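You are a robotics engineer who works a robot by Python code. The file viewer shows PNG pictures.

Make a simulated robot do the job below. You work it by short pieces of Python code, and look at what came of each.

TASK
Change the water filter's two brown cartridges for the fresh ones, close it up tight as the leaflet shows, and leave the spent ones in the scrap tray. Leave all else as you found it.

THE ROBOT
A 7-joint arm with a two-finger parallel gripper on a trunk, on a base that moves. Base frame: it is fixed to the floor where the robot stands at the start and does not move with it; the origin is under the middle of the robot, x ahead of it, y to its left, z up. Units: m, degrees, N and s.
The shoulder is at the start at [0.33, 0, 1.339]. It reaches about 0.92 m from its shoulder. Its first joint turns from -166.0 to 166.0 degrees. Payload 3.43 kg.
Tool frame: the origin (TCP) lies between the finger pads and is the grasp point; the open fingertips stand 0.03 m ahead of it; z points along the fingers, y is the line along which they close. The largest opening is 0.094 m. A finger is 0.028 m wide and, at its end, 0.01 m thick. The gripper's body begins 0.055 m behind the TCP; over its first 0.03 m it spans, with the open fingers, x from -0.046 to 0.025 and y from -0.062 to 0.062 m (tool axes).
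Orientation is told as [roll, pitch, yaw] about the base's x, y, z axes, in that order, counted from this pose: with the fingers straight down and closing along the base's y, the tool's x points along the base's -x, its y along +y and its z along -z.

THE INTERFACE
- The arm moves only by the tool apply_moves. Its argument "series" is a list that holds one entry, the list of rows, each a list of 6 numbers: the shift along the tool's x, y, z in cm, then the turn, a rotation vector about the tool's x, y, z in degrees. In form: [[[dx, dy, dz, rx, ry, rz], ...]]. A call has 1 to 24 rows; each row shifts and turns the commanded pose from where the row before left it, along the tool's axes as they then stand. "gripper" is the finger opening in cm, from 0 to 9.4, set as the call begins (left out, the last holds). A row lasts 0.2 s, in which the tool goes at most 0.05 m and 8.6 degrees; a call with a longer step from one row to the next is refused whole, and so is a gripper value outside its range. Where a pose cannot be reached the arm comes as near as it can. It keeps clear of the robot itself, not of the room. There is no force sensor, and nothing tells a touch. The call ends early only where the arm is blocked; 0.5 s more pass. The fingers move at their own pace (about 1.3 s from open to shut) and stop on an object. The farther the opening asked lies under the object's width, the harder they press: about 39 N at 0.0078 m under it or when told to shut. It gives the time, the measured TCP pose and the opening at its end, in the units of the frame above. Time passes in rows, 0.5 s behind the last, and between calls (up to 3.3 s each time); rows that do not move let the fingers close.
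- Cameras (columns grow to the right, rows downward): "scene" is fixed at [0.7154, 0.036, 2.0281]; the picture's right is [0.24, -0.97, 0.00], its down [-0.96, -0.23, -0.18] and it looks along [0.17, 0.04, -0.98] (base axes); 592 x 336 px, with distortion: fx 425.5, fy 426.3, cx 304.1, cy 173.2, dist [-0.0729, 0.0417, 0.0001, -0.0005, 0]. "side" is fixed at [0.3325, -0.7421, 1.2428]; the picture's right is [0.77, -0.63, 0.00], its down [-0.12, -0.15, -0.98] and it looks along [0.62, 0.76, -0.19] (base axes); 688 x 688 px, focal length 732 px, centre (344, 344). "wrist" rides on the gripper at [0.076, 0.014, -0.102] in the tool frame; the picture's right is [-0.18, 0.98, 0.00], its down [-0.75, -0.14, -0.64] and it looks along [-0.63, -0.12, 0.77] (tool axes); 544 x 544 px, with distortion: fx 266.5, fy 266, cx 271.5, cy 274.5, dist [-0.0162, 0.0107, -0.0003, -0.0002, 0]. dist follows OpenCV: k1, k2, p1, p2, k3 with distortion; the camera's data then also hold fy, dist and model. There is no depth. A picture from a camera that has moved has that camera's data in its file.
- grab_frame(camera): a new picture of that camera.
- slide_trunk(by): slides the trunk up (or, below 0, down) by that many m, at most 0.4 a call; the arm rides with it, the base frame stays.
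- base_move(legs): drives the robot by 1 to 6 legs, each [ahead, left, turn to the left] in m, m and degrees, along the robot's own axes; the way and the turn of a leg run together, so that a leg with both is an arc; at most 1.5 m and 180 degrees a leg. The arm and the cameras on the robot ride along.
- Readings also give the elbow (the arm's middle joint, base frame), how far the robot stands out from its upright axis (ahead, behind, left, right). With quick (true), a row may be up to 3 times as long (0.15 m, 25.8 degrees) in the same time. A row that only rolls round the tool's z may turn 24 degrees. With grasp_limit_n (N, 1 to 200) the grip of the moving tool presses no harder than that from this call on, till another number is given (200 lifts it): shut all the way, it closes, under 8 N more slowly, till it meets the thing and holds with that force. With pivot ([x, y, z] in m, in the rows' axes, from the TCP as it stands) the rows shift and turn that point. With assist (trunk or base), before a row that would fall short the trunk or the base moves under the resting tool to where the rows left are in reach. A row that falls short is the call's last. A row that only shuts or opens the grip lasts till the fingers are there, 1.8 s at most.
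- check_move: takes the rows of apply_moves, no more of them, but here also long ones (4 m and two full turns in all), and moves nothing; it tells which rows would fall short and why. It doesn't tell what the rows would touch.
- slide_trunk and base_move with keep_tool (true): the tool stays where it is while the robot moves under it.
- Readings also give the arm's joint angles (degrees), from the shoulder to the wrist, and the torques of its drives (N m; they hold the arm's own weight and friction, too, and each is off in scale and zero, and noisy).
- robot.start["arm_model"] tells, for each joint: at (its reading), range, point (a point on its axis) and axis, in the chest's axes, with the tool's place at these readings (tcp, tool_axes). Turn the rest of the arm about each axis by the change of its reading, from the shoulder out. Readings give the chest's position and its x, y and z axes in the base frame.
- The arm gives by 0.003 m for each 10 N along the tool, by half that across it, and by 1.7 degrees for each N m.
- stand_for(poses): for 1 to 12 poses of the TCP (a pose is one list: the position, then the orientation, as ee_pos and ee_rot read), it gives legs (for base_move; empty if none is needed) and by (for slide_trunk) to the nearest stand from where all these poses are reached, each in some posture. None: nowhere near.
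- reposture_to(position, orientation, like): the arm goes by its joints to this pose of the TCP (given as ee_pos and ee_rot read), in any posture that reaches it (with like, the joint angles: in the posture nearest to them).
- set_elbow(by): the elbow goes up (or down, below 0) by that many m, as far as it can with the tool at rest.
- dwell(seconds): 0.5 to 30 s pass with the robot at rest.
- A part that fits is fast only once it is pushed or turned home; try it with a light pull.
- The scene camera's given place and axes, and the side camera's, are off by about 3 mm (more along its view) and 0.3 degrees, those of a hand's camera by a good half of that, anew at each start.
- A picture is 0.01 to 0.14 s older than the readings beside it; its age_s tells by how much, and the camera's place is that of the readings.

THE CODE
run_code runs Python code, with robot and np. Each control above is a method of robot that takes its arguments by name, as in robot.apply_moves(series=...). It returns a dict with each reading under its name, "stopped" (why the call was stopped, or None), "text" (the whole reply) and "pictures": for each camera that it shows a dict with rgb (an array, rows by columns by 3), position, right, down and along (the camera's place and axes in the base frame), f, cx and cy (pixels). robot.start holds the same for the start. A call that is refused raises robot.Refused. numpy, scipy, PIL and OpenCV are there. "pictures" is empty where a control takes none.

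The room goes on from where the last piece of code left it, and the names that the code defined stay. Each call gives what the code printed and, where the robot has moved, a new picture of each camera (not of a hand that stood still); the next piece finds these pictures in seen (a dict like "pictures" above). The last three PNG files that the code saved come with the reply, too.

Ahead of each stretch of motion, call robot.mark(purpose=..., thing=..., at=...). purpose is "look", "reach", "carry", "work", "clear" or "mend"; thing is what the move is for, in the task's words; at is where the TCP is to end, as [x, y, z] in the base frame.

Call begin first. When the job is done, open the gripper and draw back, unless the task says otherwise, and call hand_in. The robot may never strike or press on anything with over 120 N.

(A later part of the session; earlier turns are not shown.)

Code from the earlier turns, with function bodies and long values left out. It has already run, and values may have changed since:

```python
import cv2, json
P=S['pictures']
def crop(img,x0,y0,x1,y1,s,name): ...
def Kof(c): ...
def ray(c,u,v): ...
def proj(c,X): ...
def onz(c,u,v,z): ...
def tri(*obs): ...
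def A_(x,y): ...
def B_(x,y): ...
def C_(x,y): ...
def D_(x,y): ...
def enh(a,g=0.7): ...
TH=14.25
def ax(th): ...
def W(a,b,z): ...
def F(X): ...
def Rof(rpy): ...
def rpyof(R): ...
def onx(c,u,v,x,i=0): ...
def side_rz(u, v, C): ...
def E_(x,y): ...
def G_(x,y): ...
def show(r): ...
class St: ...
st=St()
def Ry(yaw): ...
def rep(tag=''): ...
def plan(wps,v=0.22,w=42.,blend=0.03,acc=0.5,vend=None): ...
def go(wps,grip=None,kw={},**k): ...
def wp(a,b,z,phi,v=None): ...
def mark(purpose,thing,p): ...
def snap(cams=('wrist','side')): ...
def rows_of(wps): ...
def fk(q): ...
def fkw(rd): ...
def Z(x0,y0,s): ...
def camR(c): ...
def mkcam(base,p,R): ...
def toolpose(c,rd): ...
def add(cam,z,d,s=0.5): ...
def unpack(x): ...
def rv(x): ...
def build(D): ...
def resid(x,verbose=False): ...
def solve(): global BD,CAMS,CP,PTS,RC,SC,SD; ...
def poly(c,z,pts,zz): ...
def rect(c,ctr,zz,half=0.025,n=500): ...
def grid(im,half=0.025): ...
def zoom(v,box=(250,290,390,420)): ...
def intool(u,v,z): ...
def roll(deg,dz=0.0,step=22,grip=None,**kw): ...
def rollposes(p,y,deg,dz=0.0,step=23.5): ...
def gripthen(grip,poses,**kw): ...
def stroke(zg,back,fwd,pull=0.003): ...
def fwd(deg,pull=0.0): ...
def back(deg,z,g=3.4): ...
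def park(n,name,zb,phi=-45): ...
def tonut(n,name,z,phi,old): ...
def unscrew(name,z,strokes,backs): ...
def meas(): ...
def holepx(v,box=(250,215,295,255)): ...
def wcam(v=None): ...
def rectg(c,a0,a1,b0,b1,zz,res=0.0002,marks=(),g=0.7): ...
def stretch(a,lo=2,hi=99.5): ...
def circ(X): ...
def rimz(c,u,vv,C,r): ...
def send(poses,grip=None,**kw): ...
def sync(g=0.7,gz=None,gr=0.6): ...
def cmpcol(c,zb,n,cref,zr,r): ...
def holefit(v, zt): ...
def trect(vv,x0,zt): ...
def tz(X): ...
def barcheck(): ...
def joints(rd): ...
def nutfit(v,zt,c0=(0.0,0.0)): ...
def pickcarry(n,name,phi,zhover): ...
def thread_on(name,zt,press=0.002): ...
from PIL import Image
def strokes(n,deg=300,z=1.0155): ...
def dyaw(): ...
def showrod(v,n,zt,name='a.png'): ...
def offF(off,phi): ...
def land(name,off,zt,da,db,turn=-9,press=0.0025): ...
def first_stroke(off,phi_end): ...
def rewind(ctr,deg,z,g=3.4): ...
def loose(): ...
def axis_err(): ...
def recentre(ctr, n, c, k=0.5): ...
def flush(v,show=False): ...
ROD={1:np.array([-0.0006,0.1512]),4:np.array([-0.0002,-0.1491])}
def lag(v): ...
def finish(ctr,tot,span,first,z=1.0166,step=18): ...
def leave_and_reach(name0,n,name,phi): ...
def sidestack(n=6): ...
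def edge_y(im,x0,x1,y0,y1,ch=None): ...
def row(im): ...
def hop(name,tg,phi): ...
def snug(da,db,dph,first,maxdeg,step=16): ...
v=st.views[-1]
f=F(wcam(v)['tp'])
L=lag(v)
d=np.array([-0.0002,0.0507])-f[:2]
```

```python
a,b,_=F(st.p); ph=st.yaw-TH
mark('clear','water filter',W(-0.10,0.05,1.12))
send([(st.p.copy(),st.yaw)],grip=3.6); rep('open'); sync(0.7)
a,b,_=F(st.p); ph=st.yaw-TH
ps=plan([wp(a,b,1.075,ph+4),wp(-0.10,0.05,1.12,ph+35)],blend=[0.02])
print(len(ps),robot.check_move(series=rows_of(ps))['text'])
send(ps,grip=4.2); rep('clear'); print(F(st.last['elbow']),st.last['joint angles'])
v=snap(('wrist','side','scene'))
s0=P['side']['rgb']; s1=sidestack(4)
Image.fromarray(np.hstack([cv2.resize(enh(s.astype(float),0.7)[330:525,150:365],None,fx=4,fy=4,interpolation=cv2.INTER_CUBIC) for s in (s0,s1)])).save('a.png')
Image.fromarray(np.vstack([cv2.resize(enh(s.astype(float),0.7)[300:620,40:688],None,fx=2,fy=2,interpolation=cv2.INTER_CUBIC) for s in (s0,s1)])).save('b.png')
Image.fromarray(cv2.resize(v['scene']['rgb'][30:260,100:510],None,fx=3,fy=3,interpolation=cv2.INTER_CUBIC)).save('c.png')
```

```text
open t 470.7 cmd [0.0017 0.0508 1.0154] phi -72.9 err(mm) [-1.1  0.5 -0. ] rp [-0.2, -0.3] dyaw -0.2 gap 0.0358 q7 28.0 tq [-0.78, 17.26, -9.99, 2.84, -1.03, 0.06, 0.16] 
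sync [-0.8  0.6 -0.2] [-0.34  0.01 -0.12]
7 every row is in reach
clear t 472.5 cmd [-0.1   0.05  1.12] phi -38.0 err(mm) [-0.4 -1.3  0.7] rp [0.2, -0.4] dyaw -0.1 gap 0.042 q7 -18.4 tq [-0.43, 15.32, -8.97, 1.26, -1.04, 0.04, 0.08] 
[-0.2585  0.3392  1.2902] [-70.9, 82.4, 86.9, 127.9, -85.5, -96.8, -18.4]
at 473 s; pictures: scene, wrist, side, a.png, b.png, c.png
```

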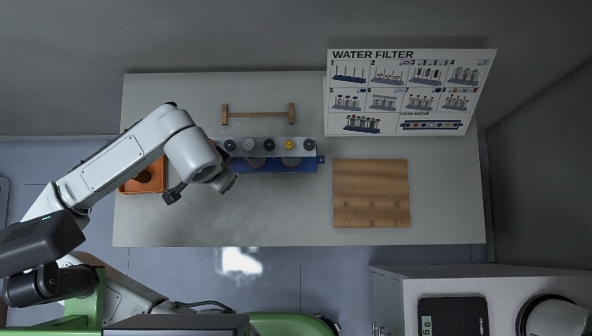

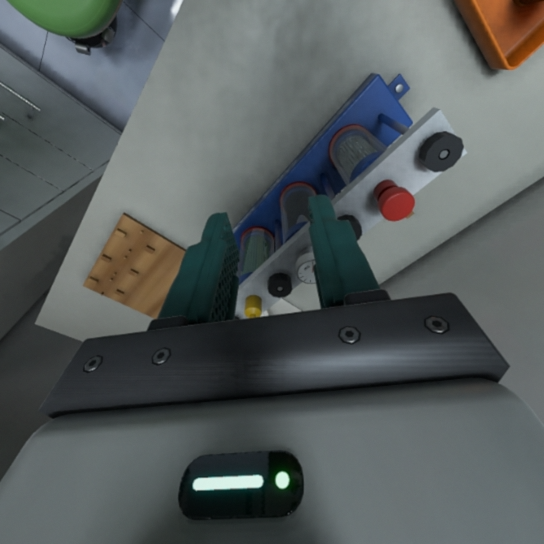

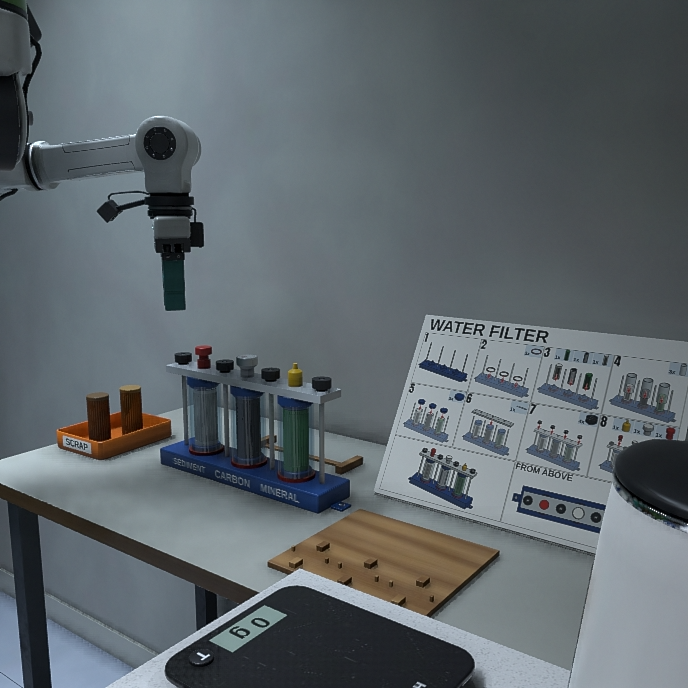

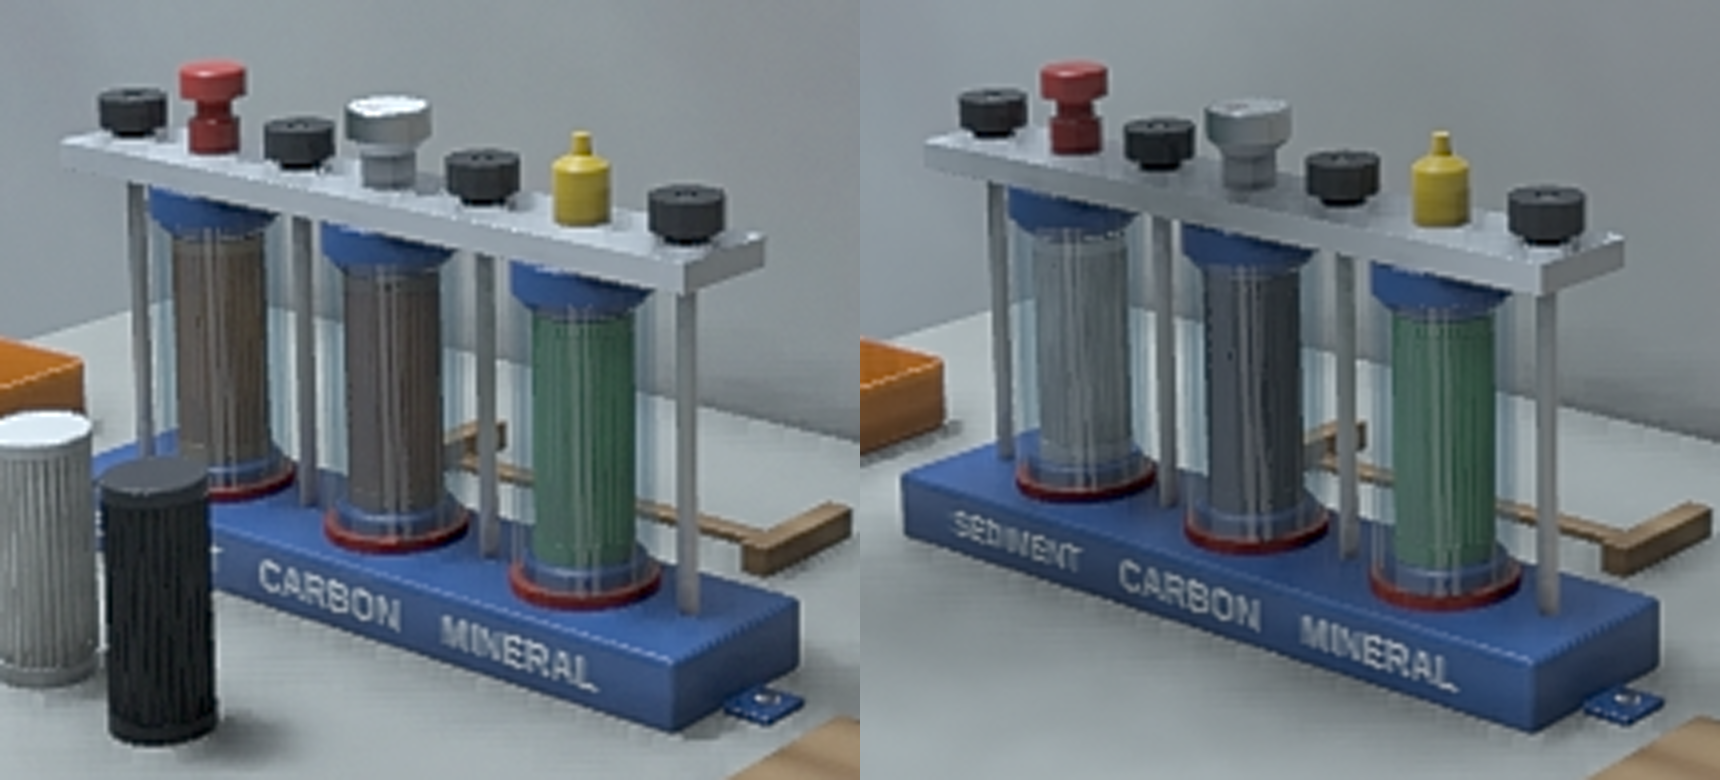

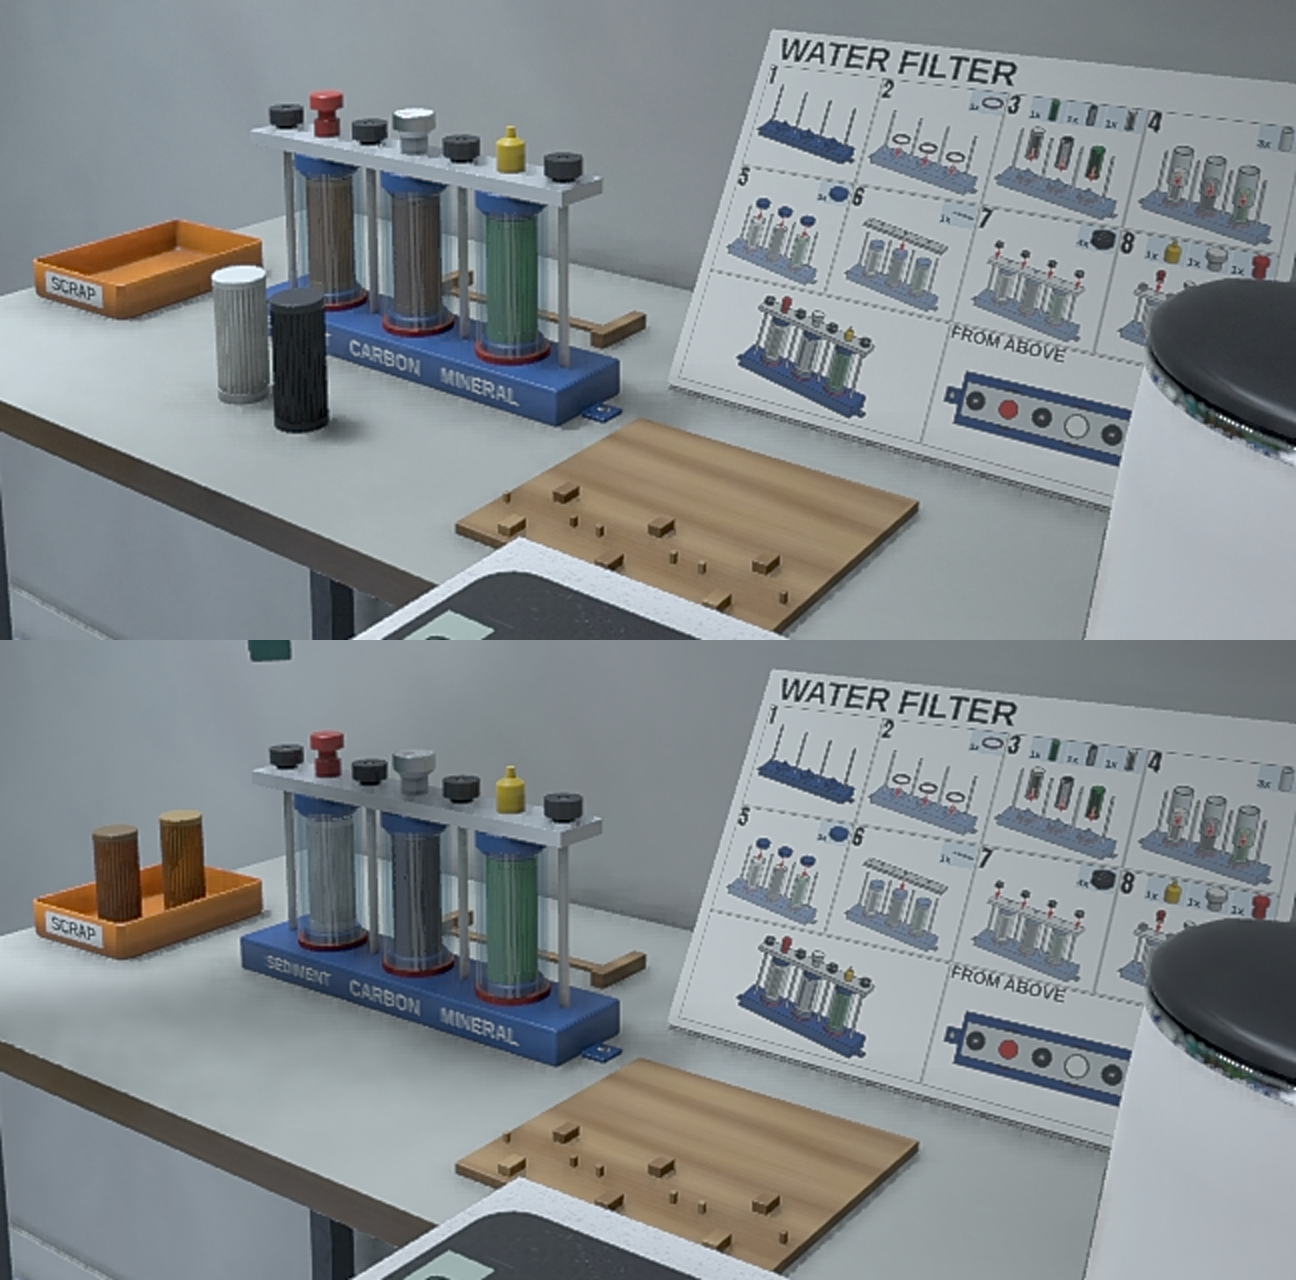

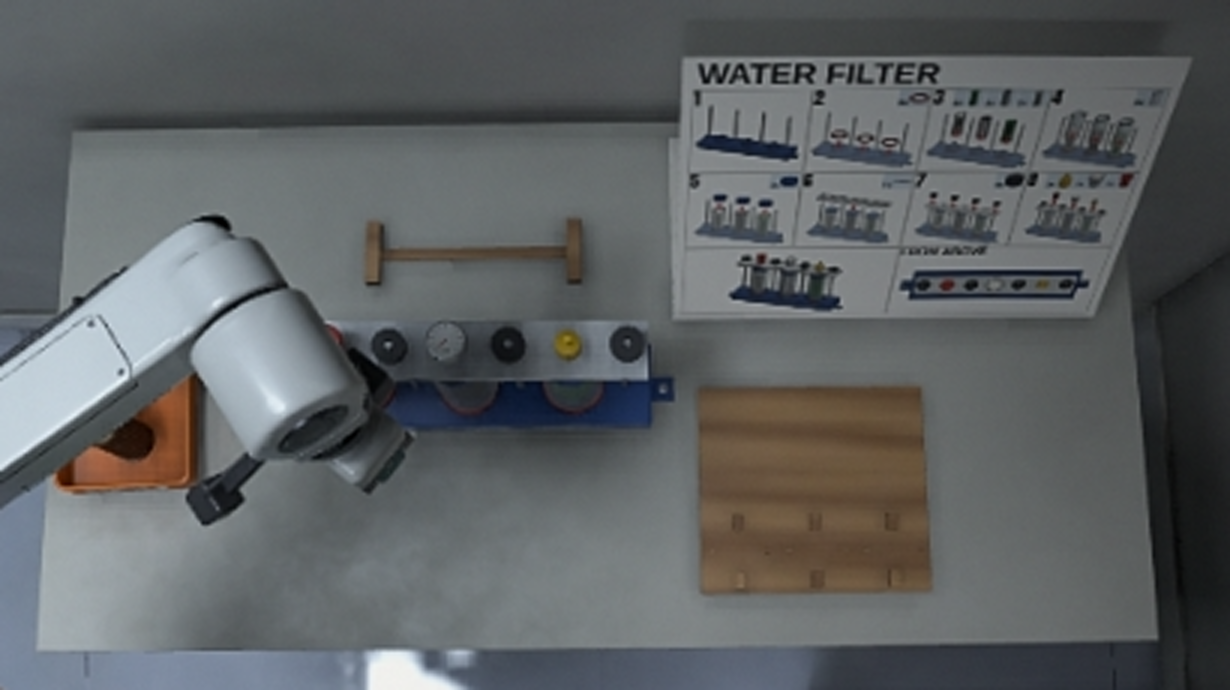

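Request:
hand_in()

```text
Handed in.
```

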